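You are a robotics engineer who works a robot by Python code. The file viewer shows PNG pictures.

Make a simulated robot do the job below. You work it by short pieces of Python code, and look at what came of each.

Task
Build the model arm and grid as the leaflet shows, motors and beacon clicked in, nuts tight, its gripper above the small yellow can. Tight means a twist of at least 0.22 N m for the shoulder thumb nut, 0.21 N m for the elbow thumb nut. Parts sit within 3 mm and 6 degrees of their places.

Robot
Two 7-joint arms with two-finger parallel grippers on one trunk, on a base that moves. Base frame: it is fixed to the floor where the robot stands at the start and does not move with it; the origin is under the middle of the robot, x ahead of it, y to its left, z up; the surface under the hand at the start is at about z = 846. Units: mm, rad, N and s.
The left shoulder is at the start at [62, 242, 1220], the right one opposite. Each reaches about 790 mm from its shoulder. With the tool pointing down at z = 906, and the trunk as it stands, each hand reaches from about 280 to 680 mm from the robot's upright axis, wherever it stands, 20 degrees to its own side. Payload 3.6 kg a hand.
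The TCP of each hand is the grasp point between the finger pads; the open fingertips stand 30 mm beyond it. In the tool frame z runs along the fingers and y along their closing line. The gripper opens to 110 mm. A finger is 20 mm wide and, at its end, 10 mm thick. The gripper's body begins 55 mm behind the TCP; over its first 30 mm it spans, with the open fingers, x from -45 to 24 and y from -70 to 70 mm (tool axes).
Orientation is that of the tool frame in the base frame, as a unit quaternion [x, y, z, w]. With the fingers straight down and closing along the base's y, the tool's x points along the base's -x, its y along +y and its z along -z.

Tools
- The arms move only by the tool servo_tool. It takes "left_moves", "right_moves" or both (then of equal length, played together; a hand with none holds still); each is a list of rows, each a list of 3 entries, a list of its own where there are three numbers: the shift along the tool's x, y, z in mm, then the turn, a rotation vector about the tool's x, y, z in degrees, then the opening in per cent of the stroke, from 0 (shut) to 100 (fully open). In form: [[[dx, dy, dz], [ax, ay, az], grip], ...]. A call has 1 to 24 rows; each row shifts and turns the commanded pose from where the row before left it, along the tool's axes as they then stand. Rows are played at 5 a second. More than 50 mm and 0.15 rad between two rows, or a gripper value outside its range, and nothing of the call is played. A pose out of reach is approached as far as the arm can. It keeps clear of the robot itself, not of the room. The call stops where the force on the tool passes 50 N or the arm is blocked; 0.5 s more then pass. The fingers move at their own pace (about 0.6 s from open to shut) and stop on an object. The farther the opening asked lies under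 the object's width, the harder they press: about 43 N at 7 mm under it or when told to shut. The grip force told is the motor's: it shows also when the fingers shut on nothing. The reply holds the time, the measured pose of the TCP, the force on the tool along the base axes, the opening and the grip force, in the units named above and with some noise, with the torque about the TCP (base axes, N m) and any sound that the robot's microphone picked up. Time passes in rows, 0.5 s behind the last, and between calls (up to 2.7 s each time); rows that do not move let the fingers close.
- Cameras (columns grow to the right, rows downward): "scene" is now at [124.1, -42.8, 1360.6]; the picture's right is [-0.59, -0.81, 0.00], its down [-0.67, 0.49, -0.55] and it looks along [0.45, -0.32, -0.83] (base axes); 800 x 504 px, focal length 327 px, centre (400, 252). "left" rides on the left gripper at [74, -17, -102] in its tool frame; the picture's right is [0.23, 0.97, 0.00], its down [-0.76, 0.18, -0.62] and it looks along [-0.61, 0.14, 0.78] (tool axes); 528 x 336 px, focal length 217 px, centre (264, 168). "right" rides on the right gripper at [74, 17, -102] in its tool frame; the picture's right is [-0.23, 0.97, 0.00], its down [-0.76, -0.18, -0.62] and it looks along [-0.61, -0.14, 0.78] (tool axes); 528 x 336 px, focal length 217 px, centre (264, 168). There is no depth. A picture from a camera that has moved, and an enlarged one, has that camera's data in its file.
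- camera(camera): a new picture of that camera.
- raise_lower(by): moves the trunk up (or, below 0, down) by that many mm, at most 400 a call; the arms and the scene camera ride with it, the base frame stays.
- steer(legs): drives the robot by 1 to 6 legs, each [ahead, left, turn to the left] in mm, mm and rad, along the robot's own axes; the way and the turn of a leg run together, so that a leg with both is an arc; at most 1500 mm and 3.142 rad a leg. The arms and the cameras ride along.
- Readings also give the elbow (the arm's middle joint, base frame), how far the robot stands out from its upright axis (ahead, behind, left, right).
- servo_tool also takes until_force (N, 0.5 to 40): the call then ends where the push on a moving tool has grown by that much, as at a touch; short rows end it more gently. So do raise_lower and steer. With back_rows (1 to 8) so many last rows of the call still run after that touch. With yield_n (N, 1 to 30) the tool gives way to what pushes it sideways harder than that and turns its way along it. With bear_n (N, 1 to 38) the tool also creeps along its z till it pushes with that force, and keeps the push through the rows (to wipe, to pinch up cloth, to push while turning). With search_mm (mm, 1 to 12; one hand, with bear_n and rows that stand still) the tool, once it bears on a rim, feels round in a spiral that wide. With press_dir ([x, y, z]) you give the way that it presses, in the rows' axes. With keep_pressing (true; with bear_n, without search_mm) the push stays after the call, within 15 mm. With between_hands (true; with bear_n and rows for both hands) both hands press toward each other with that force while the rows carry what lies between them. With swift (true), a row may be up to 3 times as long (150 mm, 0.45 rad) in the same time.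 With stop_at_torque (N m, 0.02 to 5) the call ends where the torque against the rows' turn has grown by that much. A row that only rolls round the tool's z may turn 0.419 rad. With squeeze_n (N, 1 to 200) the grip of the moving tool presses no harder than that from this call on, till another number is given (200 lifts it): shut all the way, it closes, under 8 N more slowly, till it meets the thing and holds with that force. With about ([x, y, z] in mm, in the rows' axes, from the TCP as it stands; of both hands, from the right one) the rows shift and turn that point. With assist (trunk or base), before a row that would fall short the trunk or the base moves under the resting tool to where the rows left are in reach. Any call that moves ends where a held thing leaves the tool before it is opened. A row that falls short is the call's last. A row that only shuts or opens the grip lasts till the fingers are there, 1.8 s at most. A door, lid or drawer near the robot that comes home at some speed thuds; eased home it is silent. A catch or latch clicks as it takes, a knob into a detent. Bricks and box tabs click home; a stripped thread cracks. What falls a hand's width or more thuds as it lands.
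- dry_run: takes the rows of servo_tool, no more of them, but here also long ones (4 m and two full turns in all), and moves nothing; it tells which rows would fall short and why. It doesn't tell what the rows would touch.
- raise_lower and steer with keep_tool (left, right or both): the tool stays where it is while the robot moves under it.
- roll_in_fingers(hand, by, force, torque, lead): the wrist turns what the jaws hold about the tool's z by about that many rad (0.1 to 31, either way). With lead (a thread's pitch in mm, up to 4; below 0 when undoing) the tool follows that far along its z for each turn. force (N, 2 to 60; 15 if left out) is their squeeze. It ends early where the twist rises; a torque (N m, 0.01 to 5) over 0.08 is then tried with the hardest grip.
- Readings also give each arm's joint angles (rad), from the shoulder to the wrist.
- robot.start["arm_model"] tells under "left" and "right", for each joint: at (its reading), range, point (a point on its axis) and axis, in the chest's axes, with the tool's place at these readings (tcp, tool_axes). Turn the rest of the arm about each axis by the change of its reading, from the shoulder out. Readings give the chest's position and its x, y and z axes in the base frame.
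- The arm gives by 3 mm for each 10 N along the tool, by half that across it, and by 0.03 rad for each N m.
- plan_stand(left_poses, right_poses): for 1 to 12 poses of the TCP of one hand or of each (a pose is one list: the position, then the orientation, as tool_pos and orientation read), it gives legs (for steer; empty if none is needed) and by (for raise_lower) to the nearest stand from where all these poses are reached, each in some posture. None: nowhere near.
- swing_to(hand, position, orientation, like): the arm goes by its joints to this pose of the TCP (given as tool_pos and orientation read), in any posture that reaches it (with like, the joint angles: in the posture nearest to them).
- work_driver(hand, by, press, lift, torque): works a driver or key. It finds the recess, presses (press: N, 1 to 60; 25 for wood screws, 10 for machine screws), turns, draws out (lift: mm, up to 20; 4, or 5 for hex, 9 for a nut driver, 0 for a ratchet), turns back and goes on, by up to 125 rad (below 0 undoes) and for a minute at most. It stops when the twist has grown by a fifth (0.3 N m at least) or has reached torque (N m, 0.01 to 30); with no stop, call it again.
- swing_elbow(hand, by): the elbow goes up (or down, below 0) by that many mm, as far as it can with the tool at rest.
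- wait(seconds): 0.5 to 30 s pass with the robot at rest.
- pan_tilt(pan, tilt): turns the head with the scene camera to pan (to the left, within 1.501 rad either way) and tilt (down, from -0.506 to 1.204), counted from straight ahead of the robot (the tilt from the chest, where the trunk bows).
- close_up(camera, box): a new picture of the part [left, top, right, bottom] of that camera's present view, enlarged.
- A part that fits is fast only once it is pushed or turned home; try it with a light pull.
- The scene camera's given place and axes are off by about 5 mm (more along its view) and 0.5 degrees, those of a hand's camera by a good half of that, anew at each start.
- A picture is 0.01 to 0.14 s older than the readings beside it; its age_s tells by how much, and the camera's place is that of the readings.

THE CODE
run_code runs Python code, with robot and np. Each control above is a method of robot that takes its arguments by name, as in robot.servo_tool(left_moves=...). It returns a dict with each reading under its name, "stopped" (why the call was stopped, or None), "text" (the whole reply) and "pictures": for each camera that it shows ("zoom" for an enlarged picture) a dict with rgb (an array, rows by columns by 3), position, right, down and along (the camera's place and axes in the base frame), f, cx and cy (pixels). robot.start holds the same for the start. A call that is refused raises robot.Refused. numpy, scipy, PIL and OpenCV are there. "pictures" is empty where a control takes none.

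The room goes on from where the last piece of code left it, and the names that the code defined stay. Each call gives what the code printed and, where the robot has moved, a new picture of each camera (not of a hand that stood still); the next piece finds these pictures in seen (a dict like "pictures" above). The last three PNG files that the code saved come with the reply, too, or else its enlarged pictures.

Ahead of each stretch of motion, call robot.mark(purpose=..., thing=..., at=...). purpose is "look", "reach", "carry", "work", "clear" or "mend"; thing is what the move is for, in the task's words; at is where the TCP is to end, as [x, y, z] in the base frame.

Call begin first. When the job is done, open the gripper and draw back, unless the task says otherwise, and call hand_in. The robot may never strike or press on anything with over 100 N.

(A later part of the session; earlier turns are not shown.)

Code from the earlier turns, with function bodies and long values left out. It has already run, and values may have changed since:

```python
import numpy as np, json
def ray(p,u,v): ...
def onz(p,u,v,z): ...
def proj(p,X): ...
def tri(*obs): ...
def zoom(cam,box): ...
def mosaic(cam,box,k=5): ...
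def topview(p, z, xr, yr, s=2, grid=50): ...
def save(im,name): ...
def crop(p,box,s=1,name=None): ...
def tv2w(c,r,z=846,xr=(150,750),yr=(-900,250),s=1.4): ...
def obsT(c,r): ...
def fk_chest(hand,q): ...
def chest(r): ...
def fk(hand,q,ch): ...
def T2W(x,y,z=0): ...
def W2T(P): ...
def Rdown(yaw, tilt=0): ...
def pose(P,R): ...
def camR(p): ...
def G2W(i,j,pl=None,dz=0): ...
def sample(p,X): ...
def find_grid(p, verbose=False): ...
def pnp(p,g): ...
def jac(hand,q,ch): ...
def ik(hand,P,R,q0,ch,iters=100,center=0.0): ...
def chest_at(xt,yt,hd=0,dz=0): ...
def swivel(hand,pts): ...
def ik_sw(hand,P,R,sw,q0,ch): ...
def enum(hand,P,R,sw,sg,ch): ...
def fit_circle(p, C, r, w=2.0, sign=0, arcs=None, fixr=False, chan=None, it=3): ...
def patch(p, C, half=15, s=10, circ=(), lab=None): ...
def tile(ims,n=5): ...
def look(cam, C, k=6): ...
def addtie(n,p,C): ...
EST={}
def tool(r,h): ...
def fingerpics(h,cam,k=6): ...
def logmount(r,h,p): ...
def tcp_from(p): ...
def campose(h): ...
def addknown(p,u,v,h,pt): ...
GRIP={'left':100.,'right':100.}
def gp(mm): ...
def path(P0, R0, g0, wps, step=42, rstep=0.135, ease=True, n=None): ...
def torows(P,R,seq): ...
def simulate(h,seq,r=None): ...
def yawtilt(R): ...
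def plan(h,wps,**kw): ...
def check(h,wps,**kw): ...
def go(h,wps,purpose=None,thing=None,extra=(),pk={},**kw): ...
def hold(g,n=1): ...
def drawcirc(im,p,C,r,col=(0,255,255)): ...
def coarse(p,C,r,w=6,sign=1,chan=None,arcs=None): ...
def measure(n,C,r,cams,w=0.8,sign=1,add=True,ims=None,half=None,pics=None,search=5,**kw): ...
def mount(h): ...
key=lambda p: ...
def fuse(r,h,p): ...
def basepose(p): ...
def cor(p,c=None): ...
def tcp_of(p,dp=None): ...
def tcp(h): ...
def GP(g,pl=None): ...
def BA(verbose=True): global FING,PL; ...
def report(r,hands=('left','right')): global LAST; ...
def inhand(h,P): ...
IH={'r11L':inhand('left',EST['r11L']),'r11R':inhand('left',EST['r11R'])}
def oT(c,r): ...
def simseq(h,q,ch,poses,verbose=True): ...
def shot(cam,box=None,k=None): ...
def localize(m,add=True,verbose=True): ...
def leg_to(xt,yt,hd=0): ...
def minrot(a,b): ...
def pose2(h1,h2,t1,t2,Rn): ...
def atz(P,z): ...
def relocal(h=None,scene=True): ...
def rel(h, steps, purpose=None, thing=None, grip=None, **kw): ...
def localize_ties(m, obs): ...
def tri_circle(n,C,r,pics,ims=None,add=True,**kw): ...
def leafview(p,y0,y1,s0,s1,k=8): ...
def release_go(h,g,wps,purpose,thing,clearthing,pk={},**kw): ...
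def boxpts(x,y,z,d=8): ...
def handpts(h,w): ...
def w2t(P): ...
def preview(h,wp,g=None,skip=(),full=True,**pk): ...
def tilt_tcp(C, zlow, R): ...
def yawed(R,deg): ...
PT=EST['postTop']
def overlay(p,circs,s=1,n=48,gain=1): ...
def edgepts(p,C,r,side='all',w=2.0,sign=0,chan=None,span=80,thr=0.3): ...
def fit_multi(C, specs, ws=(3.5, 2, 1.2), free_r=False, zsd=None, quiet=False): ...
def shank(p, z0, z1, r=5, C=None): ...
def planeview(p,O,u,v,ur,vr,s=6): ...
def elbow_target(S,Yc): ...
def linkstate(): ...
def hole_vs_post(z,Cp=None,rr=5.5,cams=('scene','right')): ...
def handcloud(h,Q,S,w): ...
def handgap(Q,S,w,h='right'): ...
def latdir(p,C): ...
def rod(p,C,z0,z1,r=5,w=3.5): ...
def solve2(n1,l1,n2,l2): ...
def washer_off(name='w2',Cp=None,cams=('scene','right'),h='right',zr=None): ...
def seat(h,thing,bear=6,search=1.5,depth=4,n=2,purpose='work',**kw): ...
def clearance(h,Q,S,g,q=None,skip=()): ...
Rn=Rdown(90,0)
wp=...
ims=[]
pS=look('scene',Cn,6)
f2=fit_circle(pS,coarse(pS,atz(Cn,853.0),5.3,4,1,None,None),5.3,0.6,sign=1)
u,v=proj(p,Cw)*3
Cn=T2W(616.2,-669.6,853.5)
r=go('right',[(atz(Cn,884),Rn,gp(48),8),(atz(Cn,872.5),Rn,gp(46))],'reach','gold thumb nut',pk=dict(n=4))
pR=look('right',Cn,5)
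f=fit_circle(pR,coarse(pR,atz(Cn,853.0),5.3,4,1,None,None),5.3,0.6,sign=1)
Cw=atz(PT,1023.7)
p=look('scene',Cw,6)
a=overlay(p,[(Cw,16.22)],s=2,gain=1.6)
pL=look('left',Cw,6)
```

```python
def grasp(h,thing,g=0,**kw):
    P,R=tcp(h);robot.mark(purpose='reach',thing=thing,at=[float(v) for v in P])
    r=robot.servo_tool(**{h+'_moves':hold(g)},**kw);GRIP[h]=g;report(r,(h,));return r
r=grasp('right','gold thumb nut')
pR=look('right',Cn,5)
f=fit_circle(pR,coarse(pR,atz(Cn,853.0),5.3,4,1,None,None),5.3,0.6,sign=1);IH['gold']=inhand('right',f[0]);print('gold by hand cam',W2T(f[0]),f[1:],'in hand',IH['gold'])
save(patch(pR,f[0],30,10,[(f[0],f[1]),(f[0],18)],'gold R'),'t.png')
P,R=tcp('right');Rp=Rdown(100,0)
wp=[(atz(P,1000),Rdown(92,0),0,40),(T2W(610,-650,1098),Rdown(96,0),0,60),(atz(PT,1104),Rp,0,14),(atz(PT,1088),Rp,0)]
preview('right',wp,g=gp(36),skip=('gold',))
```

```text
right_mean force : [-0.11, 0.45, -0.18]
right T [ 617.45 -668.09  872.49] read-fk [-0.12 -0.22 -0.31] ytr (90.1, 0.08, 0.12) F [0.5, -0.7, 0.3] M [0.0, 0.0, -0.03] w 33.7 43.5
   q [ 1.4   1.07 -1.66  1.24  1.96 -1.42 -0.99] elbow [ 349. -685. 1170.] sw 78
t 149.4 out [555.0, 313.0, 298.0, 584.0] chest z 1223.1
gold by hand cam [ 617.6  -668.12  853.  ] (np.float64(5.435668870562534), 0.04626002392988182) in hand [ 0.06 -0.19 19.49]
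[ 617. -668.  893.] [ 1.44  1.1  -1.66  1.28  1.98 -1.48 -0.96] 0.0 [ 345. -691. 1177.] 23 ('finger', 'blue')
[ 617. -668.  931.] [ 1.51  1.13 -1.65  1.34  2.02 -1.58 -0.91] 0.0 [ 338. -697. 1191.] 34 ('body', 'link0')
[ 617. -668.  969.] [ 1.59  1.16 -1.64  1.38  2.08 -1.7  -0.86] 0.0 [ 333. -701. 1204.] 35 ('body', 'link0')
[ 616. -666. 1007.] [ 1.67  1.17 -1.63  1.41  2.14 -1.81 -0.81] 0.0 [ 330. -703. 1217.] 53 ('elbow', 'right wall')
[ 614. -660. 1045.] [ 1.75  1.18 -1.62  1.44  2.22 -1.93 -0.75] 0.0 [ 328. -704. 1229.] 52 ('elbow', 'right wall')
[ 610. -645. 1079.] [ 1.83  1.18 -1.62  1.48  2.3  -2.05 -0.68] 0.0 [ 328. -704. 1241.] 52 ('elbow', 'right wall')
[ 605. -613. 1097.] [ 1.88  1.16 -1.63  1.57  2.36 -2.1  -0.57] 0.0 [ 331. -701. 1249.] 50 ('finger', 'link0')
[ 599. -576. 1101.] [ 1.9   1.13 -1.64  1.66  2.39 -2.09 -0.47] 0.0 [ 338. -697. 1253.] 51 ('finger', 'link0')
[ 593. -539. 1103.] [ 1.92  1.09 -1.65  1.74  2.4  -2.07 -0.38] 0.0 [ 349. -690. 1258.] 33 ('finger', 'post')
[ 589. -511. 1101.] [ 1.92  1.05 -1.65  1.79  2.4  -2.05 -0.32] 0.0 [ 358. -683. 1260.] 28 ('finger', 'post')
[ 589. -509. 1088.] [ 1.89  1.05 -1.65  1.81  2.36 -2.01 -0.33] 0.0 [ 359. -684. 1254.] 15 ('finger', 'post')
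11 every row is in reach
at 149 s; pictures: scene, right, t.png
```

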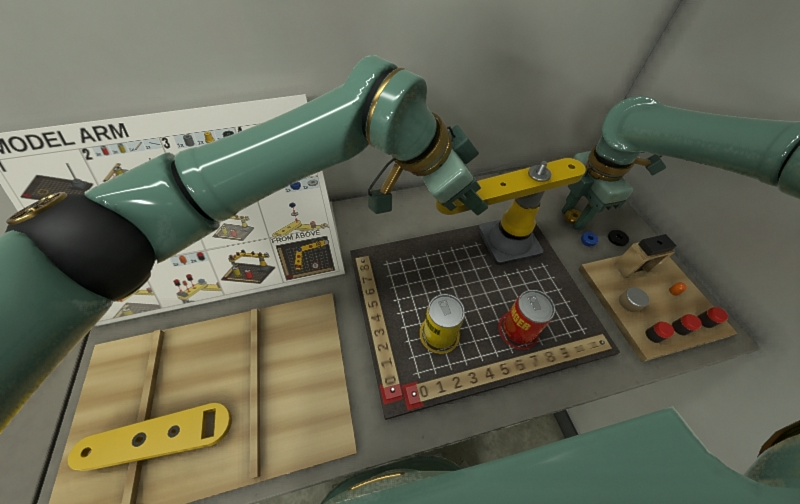

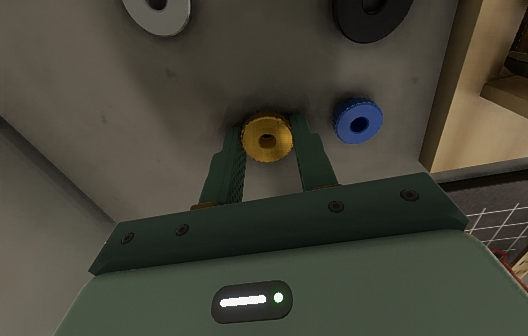

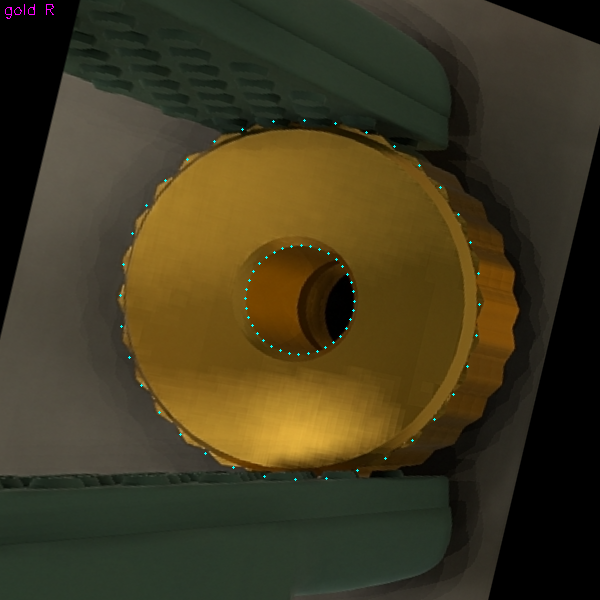

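```python
r=go('right',wp,'carry','gold thumb nut')
relocal('right')
P,R=tcp('right');Cg=P+R@IH['gold'];print(W2T(Cg))
pR=look('right',atz(PT,1040),4);pS=look('scene',atz(PT,1050),6)
save(overlay(pR,[(atz(PT,1023.7),16.22),(Cg,5.4),(PT,4,(255,0,0)),(atz(PT,1023.7),5,(255,0,0))],s=3,gain=1.6),'a.png')
a=overlay(pS,[(atz(PT,1023.7),16.22),(Cg,18),(PT,4,(255,0,0))],s=3,gain=1.8);save(a[250:1250,700:1700],'b.png')
```

```text
right T [ 587.48 -509.08 1087.53] read-fk [-0.63  0.02 -0.47] ytr (100.0, 0.06, -0.32) F [0.7, 0.1, -1.4] M [-0.01, 0.0, -0.01] w 33.7 42.0
   q [ 1.89  1.06 -1.65  1.81  2.35 -2.   -0.33] elbow [ 357. -683. 1255.] sw 89
t 152.1 out [526.0, 313.0, 298.0, 567.0] chest z 1222.8
   off aim [-1.14  0.22 -0.47] [ 0.07 -0.31  0.  ]
scene 70 pts; dp [ 0.41 -0.54  0.32] [-0.04 -0.02  0.01] rms 0.24
right 38 pts; dp [-0.17  0.16 -0.23] [-0.01 -0.05  0.04] rms 0.22
[ 588.05 -509.09 1068.33]
at 152 s; pictures: scene, right, a.png, b.png
```

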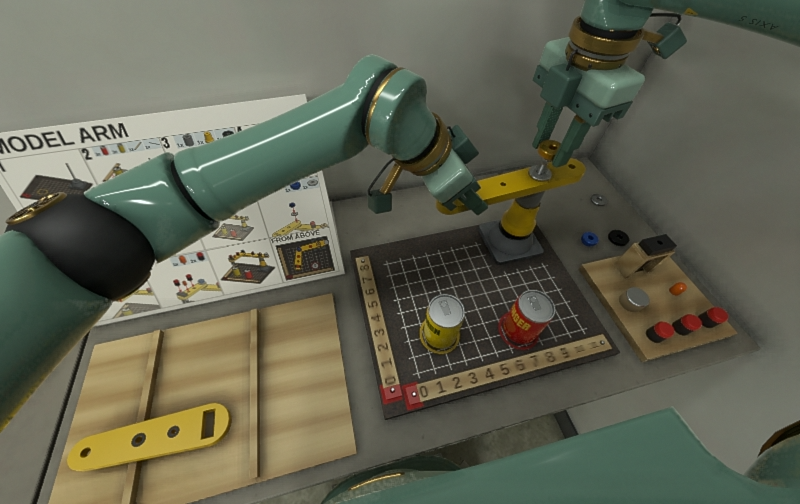

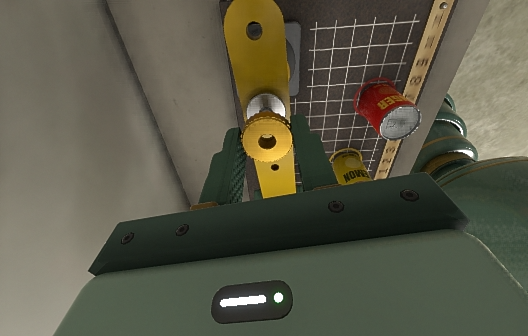

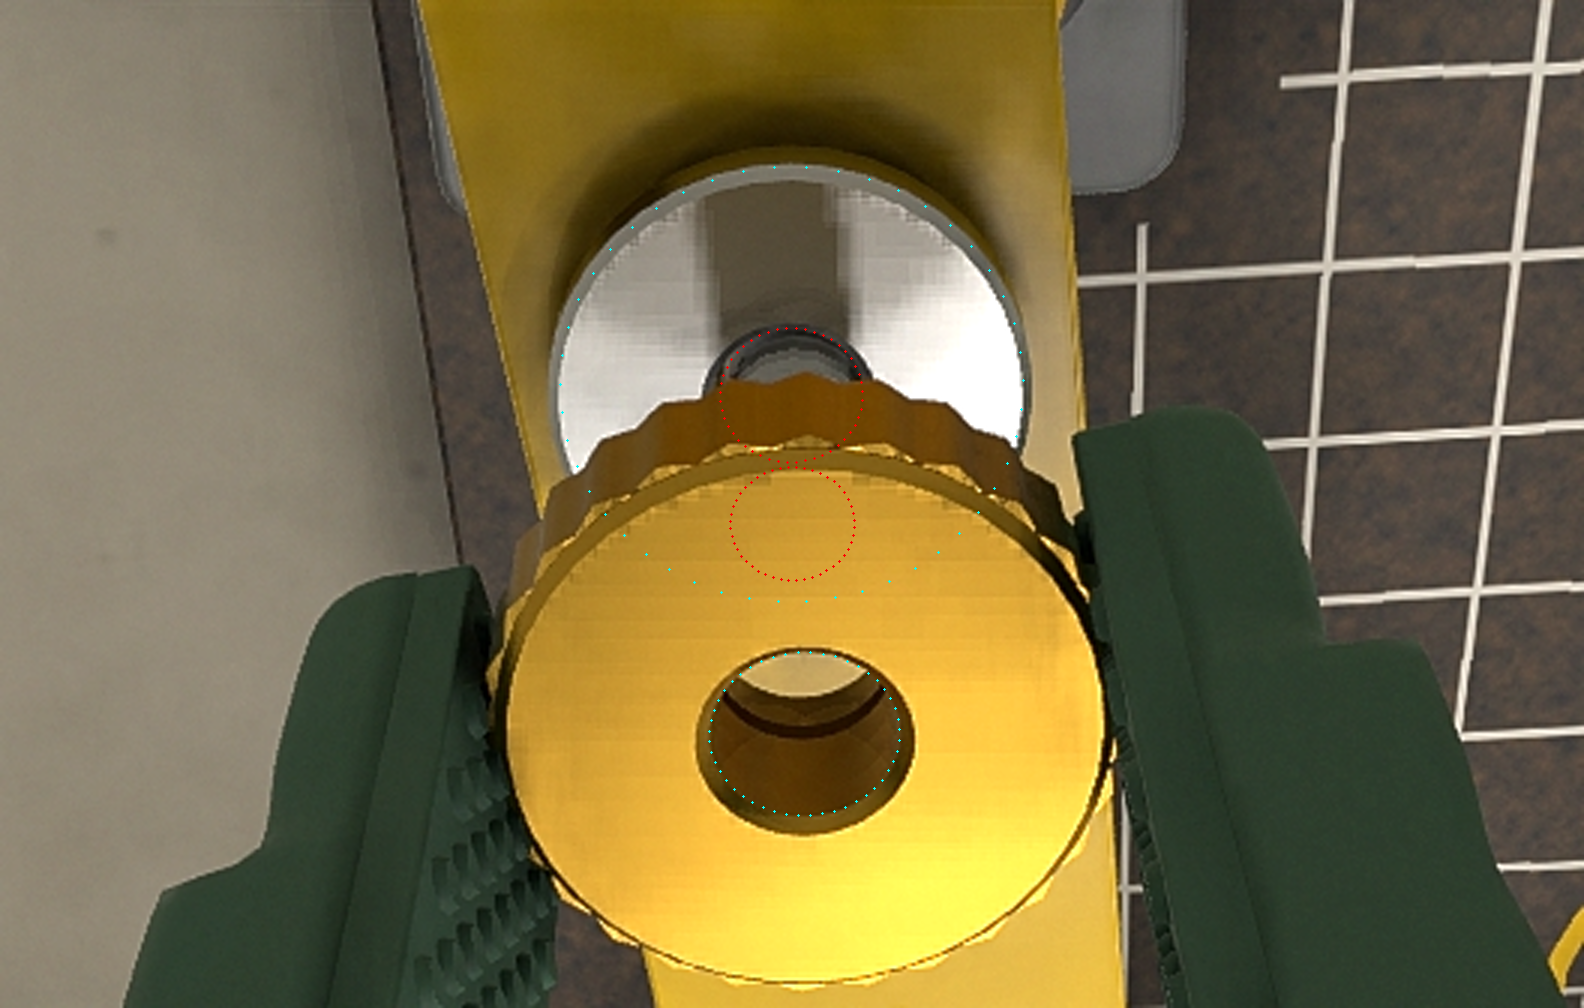

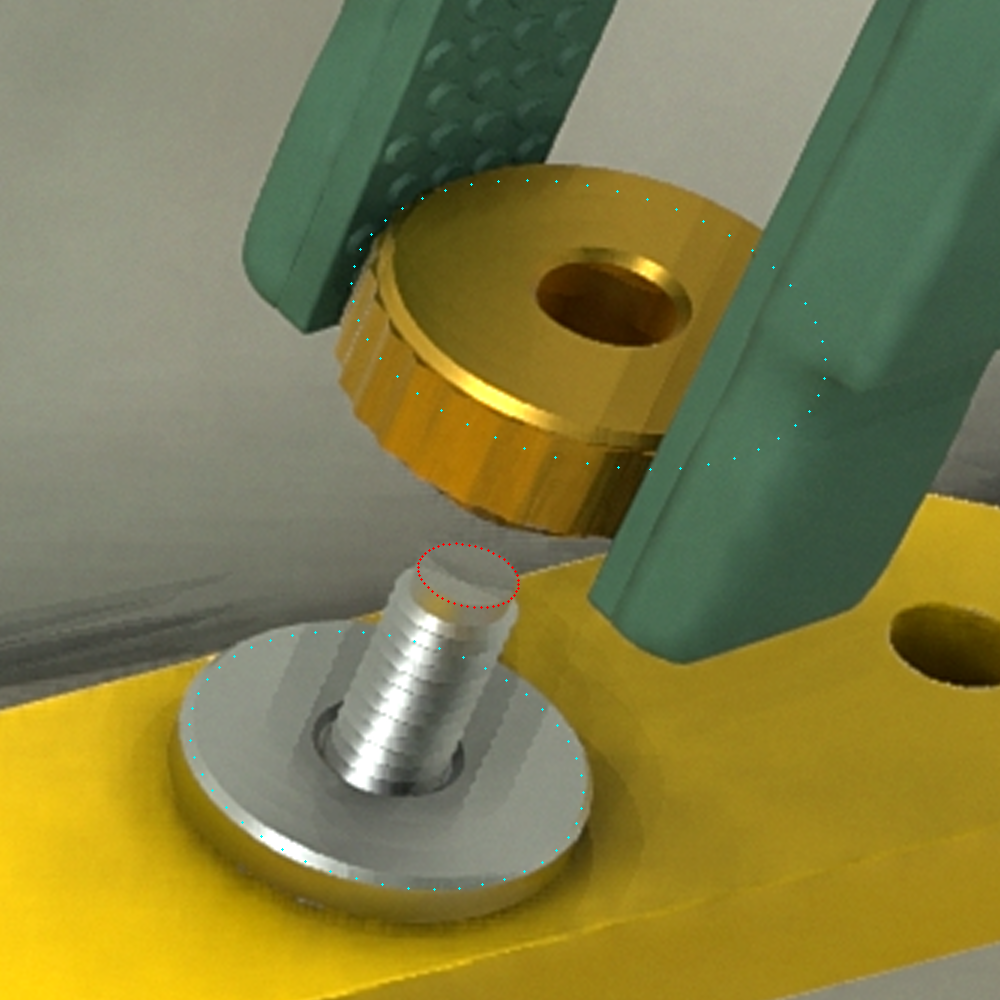

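```python
ims=[]
Cg2,_=tri_circle('goldnow',Cg+[0,0,1],6.1,[look('scene',Cg),look('right',Cg)],ims=ims,add=False,search=0,sign=0,w=0.5)
pS=look('scene',Cg);pR=look('right',Cg)
Cg3=fit_multi(Cg+[0,0,1],[(pS,0,6.1,'near',1),(pR,0,6.1,'all',1)],ws=(1,0.7,0.5),free_r=True)
print('in hand',inhand('right',Cg2),inhand('right',Cg3))
Pl,Rl=tcp('left')
o={}
for n,rr in (('upC',5.6),('upM',4.4)):
    C=Pl+Rl@IH[n];o[n],_=tri_circle(n+'now',C,rr,[look('scene',C),look('right',C)],ims=ims,add=False,search=3)
d=W2T(o['upM']-o['upC']);print('azimuth',np.degrees(np.arctan2(d[1],d[0])).round(2),'pivot-post',W2T((60.07*o['upM']+62.06*o['upC'])/122.13-PT))
Cw2,_=tri_circle('w2now',atz(PT,1024),16.22,[look('scene',atz(PT,1024)),look('right',atz(PT,1024))],ims=ims,add=False,search=0,sign=0,w=0.5,arcs=[(170,330)])
save(tile(ims,4),'t.png')
```

```text
goldnow [ 588.13 -509.34 1069.75] r [5.88 6.21] res [0.13 0.13]
fit [ 588.03 -509.24 1069.41] dr 0.12 [(25, 18), (90, 90)]
in hand [ 0.32 -0.22 18.07] [ 0.19 -0.14 18.41]
upCnow [ 593.71 -568.   1020.1 ] r [5.55 5.61] res [0.23 0.23]
upMnow [ 582.64 -446.77 1019.55] r [4.4  4.48] res [0.01 0.01]
azimuth 95.22 pivot-post [ -0.35   0.93 -23.13]
w2now [ 588.76 -508.95 1024.2 ] r [17.2  17.05] res [0.02 0.02]
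at 152 s; pictures: t.png
```

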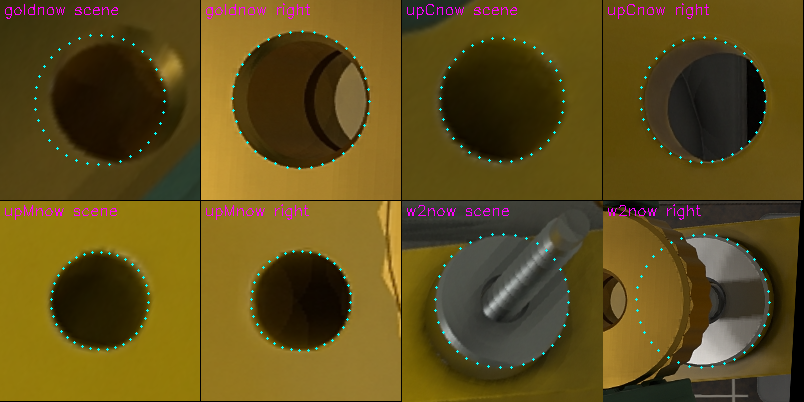

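```python
C0=T2W(587.9,-509.9,1070.8)
fS=fit_circle(pS,C0,6.2,0.8,sign=1,arcs=[(40,230)],fixr=True);print(W2T(fS[0]),fS[1:])
fR=fit_circle(pR,C0,6.2,0.6,sign=1);print(W2T(fR[0]),fR[1:])
Cg3,res_=tri((pS,*proj(pS,fS[0])),(pR,*proj(pR,fR[0])));print(W2T(Cg3),res_,inhand('right',Cg3))
ft=fit_circle(pS,PT,3.95,0.6,sign=0,fixr=True);print('post top',W2T(ft[0]),ft[2],rod(pS,PT,1028,1038))
save(tile([patch(pS,Cg3,22,18,[(Cg3,6.2),(Cg3,16.9)]),patch(pR,Cg3,22,18,[(Cg3,6.2),(Cg3,16.9)])]),'t.png')
```

```text
[ 587.73 -509.97 1070.8 ] (6.2, 0.05418750935575911)
[ 587.99 -510.11 1070.8 ] (np.float64(6.154445830982137), 0.003199416370823105)
[ 587.94 -510.08 1070.68] [np.float64(0.06946079687578807), np.float64(0.06946079687583882)] [ 1.01  0.08 17.13]
post top [ 588.73 -509.34 1042.96] 0.058173114904773726 (np.float64(0.07500000000005258), 9.850000000000001)
at 152 s; pictures: t.png
```

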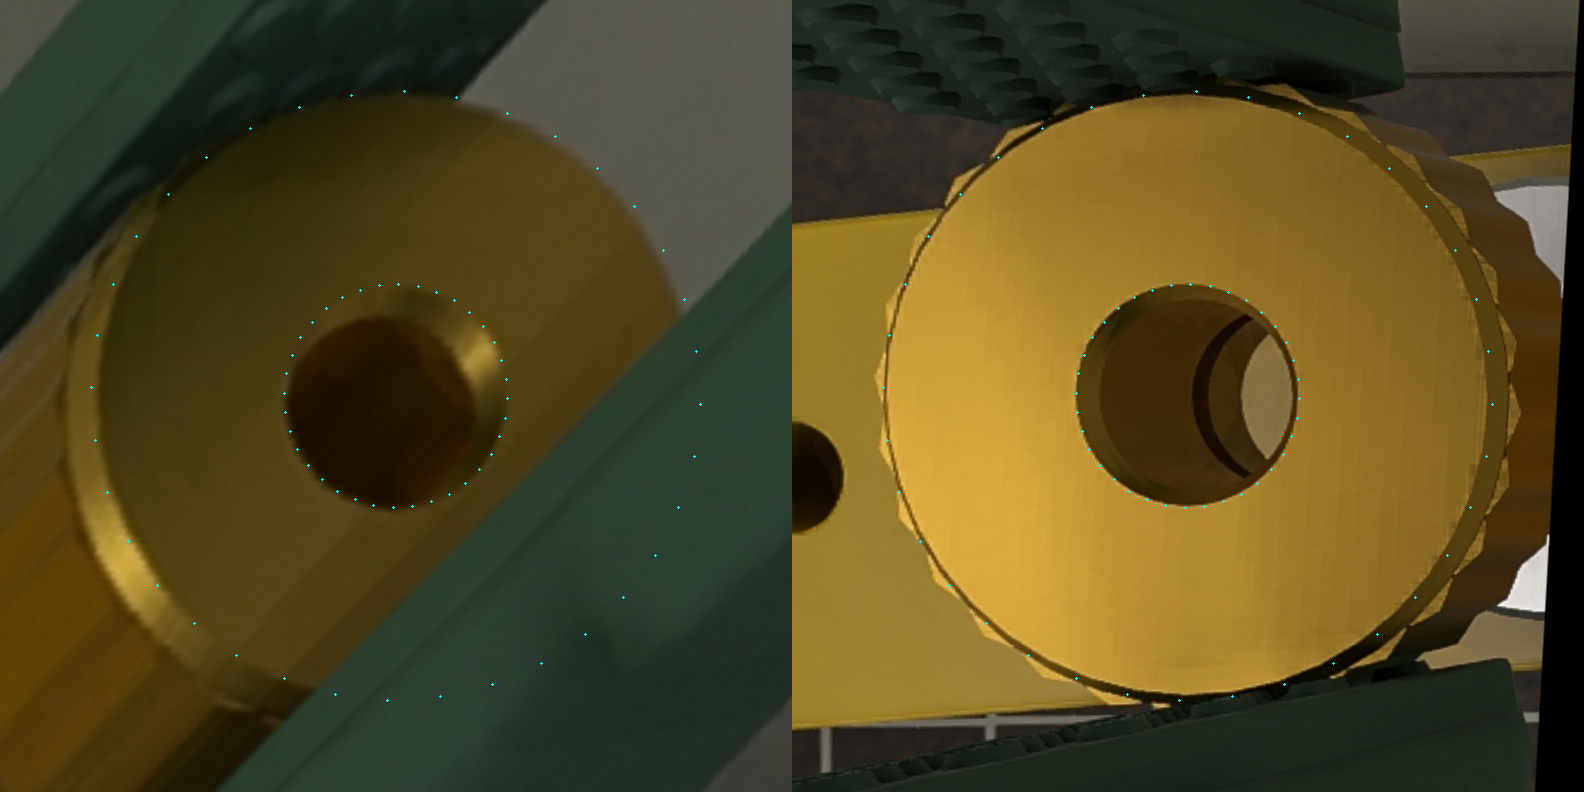

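```python
IH['gold']=inhand('right',Cg3)
r=rel('right',[(0.75,0.75,-5),(0,0,-5),(0,0,-3),(0,0,-2),(0,0,-2),(0,0,-2),(0,0,-2)],'carry','gold thumb nut',until_force=3)
def nutpos(name='gold',h='right',C=None,show=True,rr=6.2):
    if C is None: P,R=tcp(h);C=P+R@IH[name]
    pS=look('scene',C);pR=look(h,C)
    fR=fit_circle(pR,coarse(pR,C,rr,2,1,None,None),rr,0.6,sign=1)
    fS=fit_circle(pS,coarse(pS,fR[0],rr,2,1,None,[(40,230)]),rr,0.8,sign=1,arcs=[(40,230)],fixr=True)
    Cg,res_=tri((pS,*proj(pS,fS[0])),(pR,*proj(pR,fR[0])));print(name,'hand cam',W2T(fR[0]),'tri',W2T(Cg),np.round(res_,2),'in hand',inhand(h,Cg))
    if show: save(tile([patch(pS,Cg,30,12,[(Cg,rr)]),patch(pR,Cg,30,12,[(Cg,rr)])]),'t.png')
    return Cg
relocal('right');Cg=nutpos()
```

```text
STOPPED: stopped in row 7 (right hand): the force on the tool changed by as much as was asked; the commanded pose now lies on the row's line, as far along as the tool got
   stopped in row 7 (right hand) : the force on the tool changed by as much as was asked; the commanded pose now lies on the row's line, as far along as the tool got
right T [ 587.8 -508.1 1067.6] read-fk [-0.31  0.13 -0.04] ytr (100.01, 0.03, -0.32) F [0.7, 1.2, -2.1] M [0.03, -0.03, 0.01] w 33.7 43.2
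   q [ 1.84  1.06 -1.65  1.83  2.29 -1.96 -0.35] elbow [ 359. -684. 1248.] sw 89
t 154.2 out [526.0, 313.0, 298.0, 568.0] chest z 1222.8
   moved [  0.05   1.   -20.21]
scene 69 pts; dp [ 0.45 -0.31  0.07] [-0.02 -0.03  0.01] rms 0.23
right 38 pts; dp [ 0.35 -0.06 -0.28] [0.04 0.02 0.03] rms 0.22
gold hand cam [ 587.62 -509.32 1050.59] tri [ 587.62 -509.25 1050.48] [0. 0.] in hand [ 0.9  -0.   17.25]
at 154 s; pictures: scene, right, t.png
```

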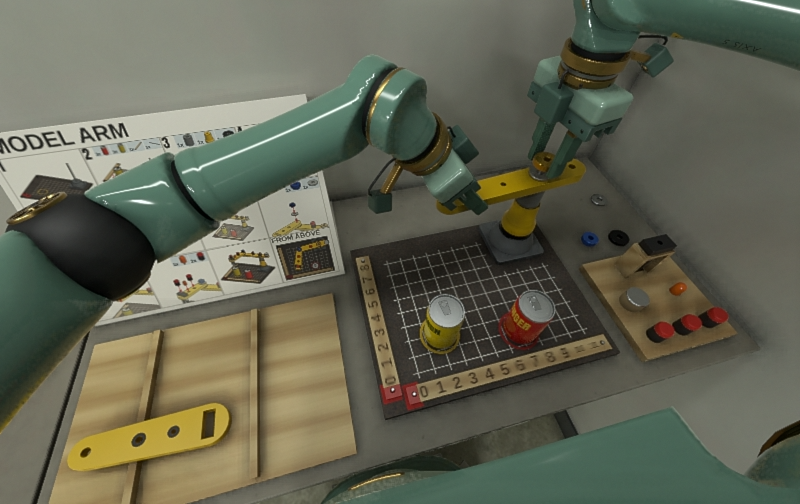

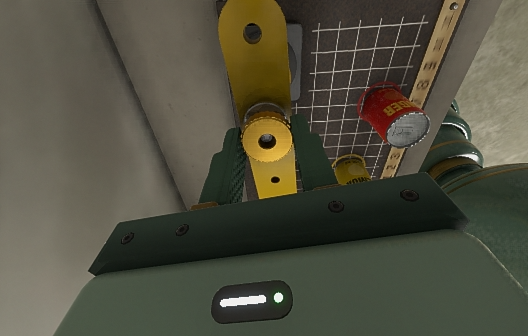

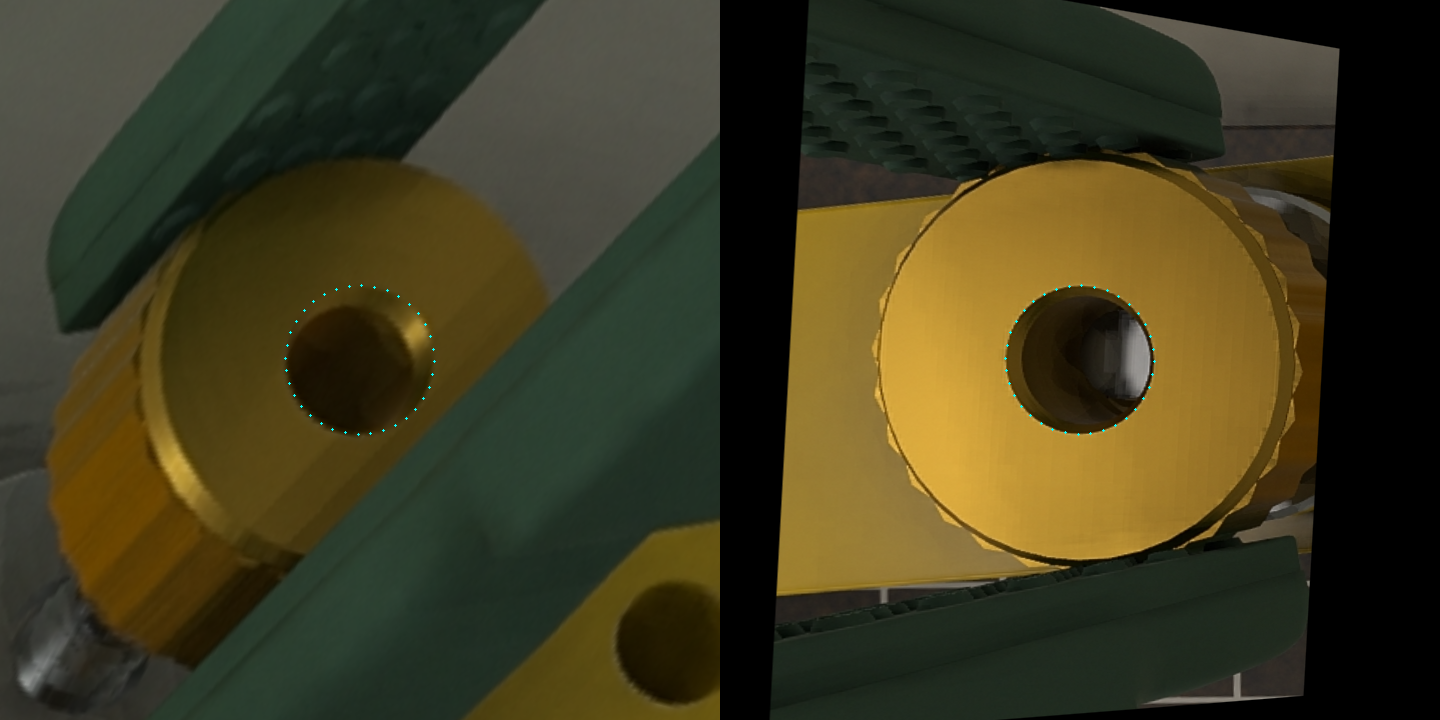

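```python
rows=[[[0,0,0],[0,0,23.5],0] for _ in range(11)]
d=robot.dry_run(right_moves=rows);print(d['text'])
rows=[[[0,0,0],[0,0,-23.5],0] for _ in range(5)]
d=robot.dry_run(right_moves=rows);print(d['text'])
P,R=tcp('right')
for y in range(-160,200,20):
    Q,S=atz(PT,1055),Rdown(y,0);print(y,round(handgap(Q,S,44)),end='; ')
```

```text
right hand would fall short: row 10, 11 (row 10: joint 3, 7 at its end (1 is at the shoulder); short by 2.0 mm and 0.349 rad; another posture of the arm reaches the last pose; with assist the robot looks for a place from which the rows are in reach)
every row is in reach
-160 52; -140 55; -120 66; -100 57; -80 50; -60 51; -40 59; -20 52; 0 54; 20 47; 40 43; 60 49; 80 64; 100 75; 120 55; 140 45; 160 44; 180 52;
at 154 s; pictures: scene
```

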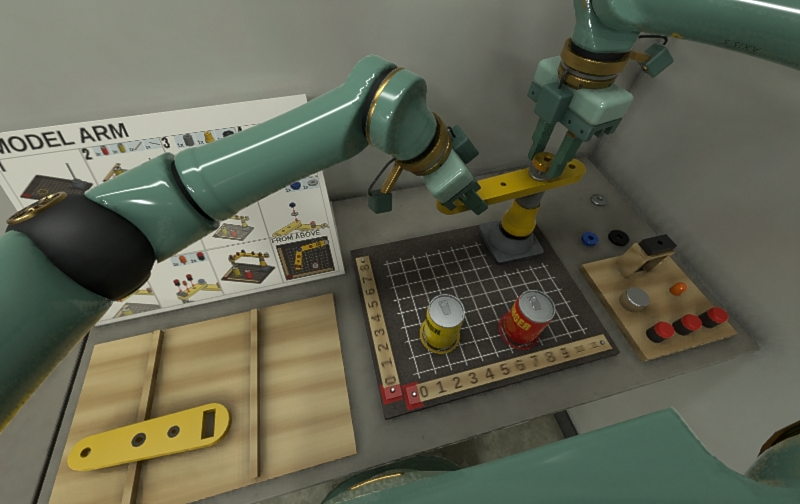

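```python
P,R=tcp('right')
d=R.T@T2W(0.9,0,0)
rows=[[[float(d[0]),float(d[1]),0.5],[0,0,0],0]]+[[[0,0,0],[0,0,a],0] for a in (12,23,23,23,23,23,13)]
robot.mark(purpose='work',thing='gold thumb nut',at=[float(v) for v in P-[0,0,1]])
try:
    r=robot.servo_tool(right_moves=rows,bear_n=4,about=[0.9,0,24])
except robot.Refused as e:
    print('refused',e);r=None
if r: report(r,('right','left'));relocal('right');Cg=nutpos()
```

```text
right T [ 589.47 -510.07 1061.39] read-fk [-0.08 -1.05 -0.41] ytr (-40.3, 0.27, -0.0) F [1.6, -0.4, 3.1] M [-0.22, 0.11, 0.0] w 33.7 43.2
   q [ 2.09  1.03 -2.    1.82  2.28 -1.74  1.97] elbow [ 355. -680. 1283.] sw 78
left T [ 577.48 -384.44 1028.47] read-fk [ 1.46 -1.04 -0.71] ytr (-84.87, 38.41, -0.11) F [-0.2, -2.5, -1.2] M [-0.02, -0.02, 0.06] w 38.2 43.3
   q [ 1.39 -0.07 -1.34  1.37 -2.19  1.27  2.66] elbow [ 483.    8. 1138.] sw 112
t 156.2 out [523.0, 313.0, 298.0, 569.0] chest z 1222.8
scene 69 pts; dp [ 0.43 -0.27 -0.  ] [-0.02 -0.03  0.01] rms 0.23
right 9 pts; dp [-0.27 -0.09 -0.06] [ 0.02  0.02 -0.12] rms 0.35
gold hand cam [ 588.54 -509.54 1044.23] tri [ 589.06 -509.88 1043.17] [0.21 0.21] in hand [ 0.32  0.1  18.2 ]
at 156 s; pictures: scene, right, t.png
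```

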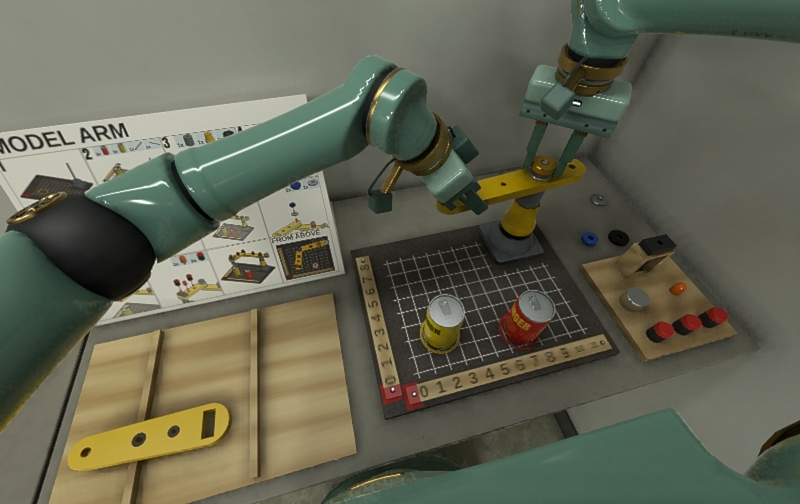

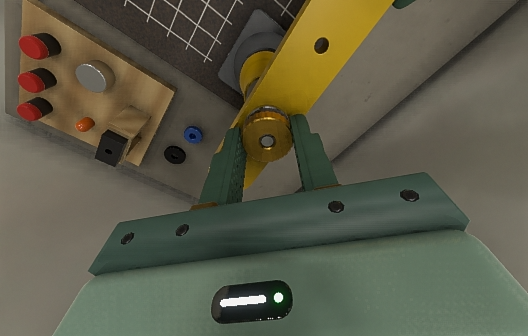

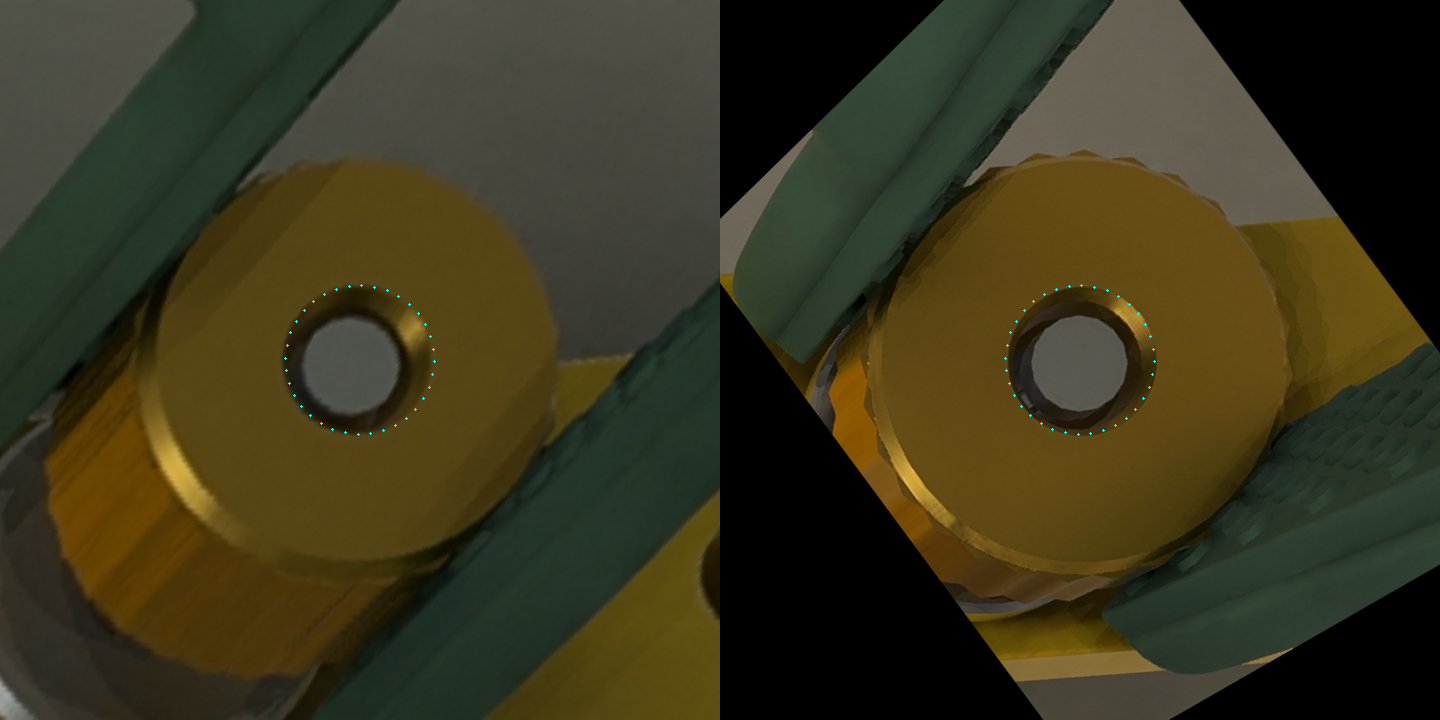

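```python
P,R=tcp('right');g=gp(44)
rows=hold(g)+[[[0.9,0,0],[0,0,-6],g]]+[[[0,0,0],[0,0,-a],g] for a in (20,23.5,23.5,23.5,23.5,14)]
robot.mark(purpose='work',thing='gold thumb nut',at=[float(v) for v in P])
r=robot.servo_tool(right_moves=rows);GRIP['right']=g;report(r,('right',));relocal('right')
print('tcp-post',W2T(tcp('right')[0]-PT))
Cg=nutpos(C=atz(PT,1044))
```

```text
right T [ 588.31 -509.54 1059.61] read-fk [-0.52  0.04 -0.43] ytr (94.11, -0.07, -0.0) F [0.4, 0.1, -0.5] M [-0.02, 0.0, 0.0] w 43.8 0.1
   q [ 1.78  1.06 -1.6   1.82  2.27 -1.96 -0.24] elbow [ 361. -686. 1238.] sw 90
t 159.2 out [526.0, 313.0, 298.0, 567.0] chest z 1224.6
scene 69 pts; dp [ 0.42 -0.21 -0.06] [-0.02 -0.03  0.01] rms 0.24
right 36 pts; dp [ 0.44  0.62 -0.02] [-0.04  0.    0.1 ] rms 0.23
tcp-post [-0.67  0.37 17.1 ]
gold hand cam [ 588.29 -508.81 1044.  ] tri [ 588.28 -508.84 1044.03] [0.01 0.01] in hand [-0.07 -0.36 16.03]
at 159 s; pictures: scene, right, t.png
```

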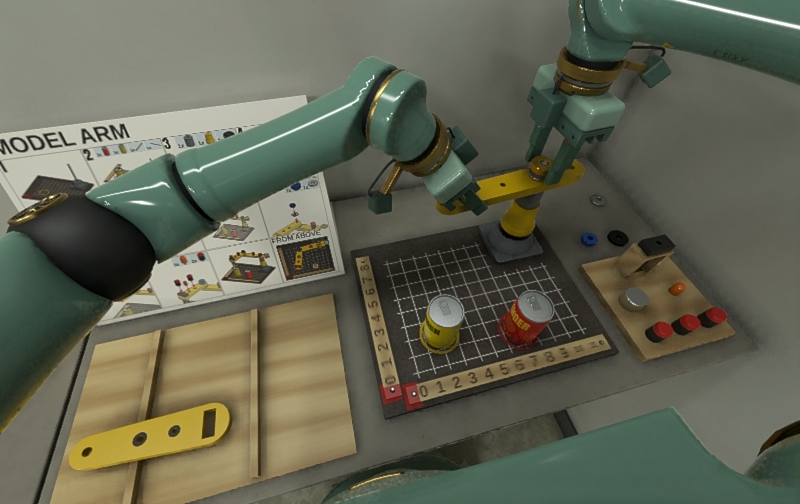

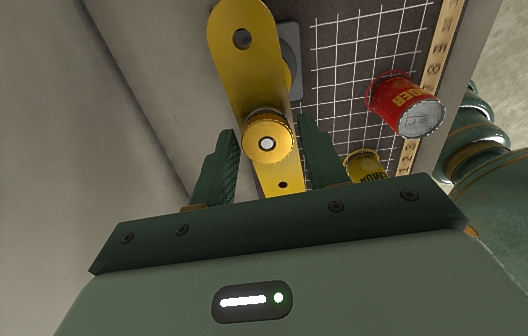

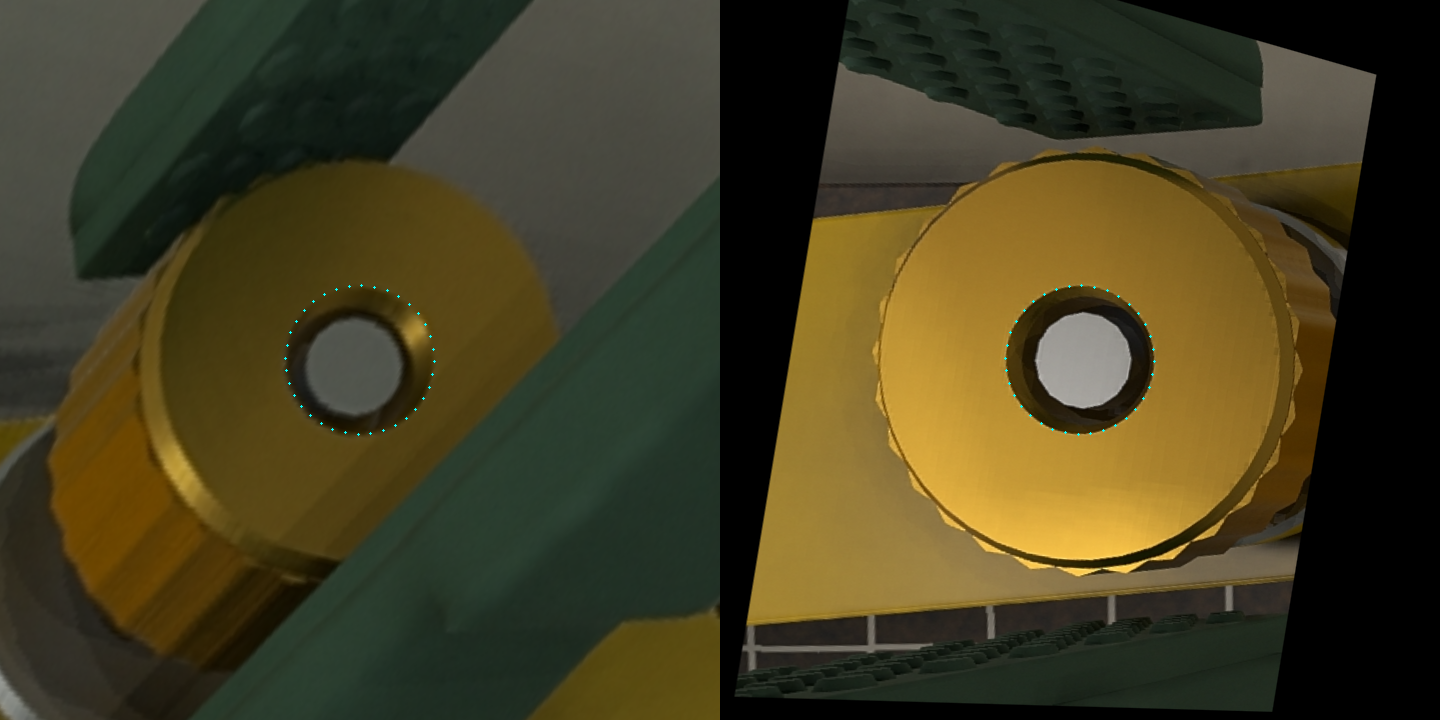

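```python
P,R=tcp('right')
robot.mark(purpose='work',thing='gold thumb nut',at=[float(v) for v in P-[0,0,6]])
r=robot.roll_in_fingers(hand='right',by=31,force=15,torque=0.32,lead=1.5)
print(r['text']);report(r);GRIP['right']=gp(r['right_gripper_width'])
```

```text
clock: 221.9
left_tool_pos: [515.2, -466.2, 1028.4]
left_orientation: [0.688, 0.649, -0.236, 0.224]
left_force: [0.8, -0.4, -0.5]
left_mean force: [1.02, -0.84, -0.48]
left_wrist_torque: [0.23, -0.15, 0.02]
left_gripper_width: 38.2
left_grip_force: 42.8
left_joint angles: [1.4, -0.065, -1.337, 1.372, -2.194, 1.281, 2.663]
left_elbow: [480.3, -63.1, 1137.1]
right_tool_pos: [507.5, -590.8, 1056.8]
right_orientation: [0.743, 0.669, -0.003, 0.002]
right_force: [-0.4, -0.2, -0.8]
right_mean force: [0.07, -0.36, 0.11]
right_wrist_torque: [-0.01, 0.02, 0.0]
right_gripper_width: 52.5
right_grip_force: 0.0
right_joint angles: [1.944, 1.052, -1.808, 1.824, 2.269, -1.85, 2.864]
right_elbow: [255.4, -727.8, 1259.5]
trunk travel left (down, up): [-338.0, 425.0]
robot x, y, heading: [94.5, -203.5, -0.151]
stands out: [526.0, 313.0, 298.0, 570.0]
chest position: [135.5, -207.8, 1221.5]
chest axes: [[0.9816, -0.149, -0.1194], [0.1501, 0.9887, 0.0004], [0.118, -0.0183, 0.9928]]
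head pan, tilt: [-0.248, 0.949]
fingers rolled: 18.85
strokes: 7
   left_mean force : [1.02, -0.84, -0.48]
   right_mean force : [0.07, -0.36, 0.11]
   fingers rolled : 18.85
   strokes : 7
left T [ 577.3  -384.59 1029.14] read-fk [ 1.82 -0.82 -1.6 ] ytr (-84.92, 38.15, 0.13) F [0.8, -0.4, -0.5] M [0.23, -0.15, 0.02] w 38.2 42.8
   q [ 1.4  -0.07 -1.34  1.37 -2.19  1.28  2.66] elbow [ 484.    8. 1137.] sw 111
right T [ 588.72 -509.71 1057.28] read-fk [ 0.82  0.42 -1.03] ytr (-87.49, 0.4, -0.01) F [-0.4, -0.2, -0.8] M [-0.01, 0.02, 0.0] w 52.5 0.0
   q [ 1.94  1.05 -1.81  1.82  2.27 -1.85  2.86] elbow [ 360. -682. 1260.] sw 84
t 221.9 out [526.0, 313.0, 298.0, 570.0] chest z 1221.5
at 222 s; pictures: scene, right
```

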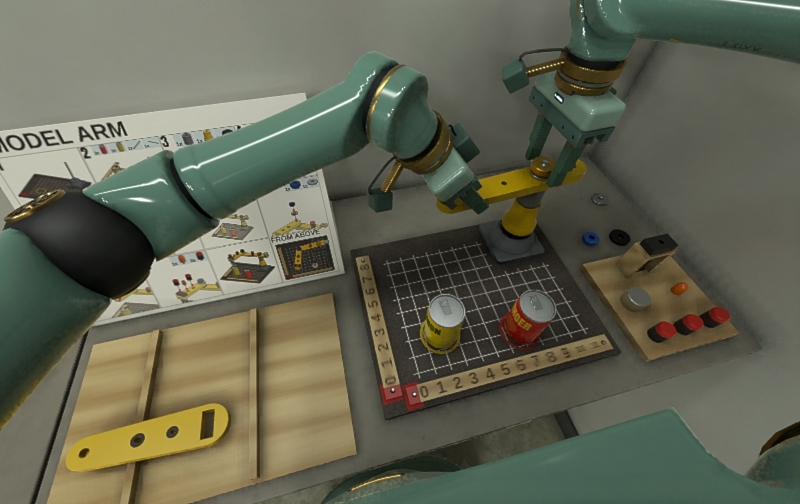

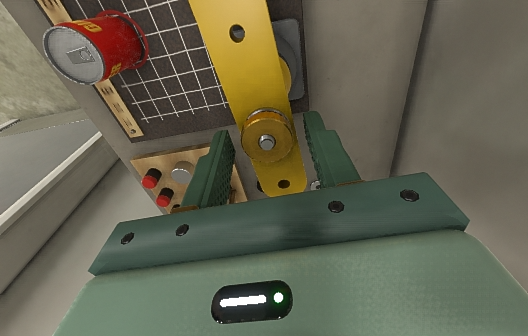

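```python
print(r['stopped'])
relocal('right');Cg=nutpos(C=atz(PT,1039.5))
pL=look('left',atz(PT,1030),6);save(overlay(pL,[(atz(PT,1019.7),17,(255,0,0)),(atz(PT,1024),17,(0,255,0))],s=3,gain=1.8),'a.png')
```

```text
None
scene 69 pts; dp [ 0.43 -0.25 -0.01] [-0.02 -0.02  0.01] rms 0.24
right 21 pts; dp [ 0.02 -0.25  0.13] [0.04 0.04 0.  ] rms 0.21
gold hand cam [ 588.5 -509.2 1039.5] tri [ 588.52 -509.13 1039.53] [0.05 0.05] in hand [ 0.55 -0.32 17.44]
at 222 s; pictures: t.png, a.png
```

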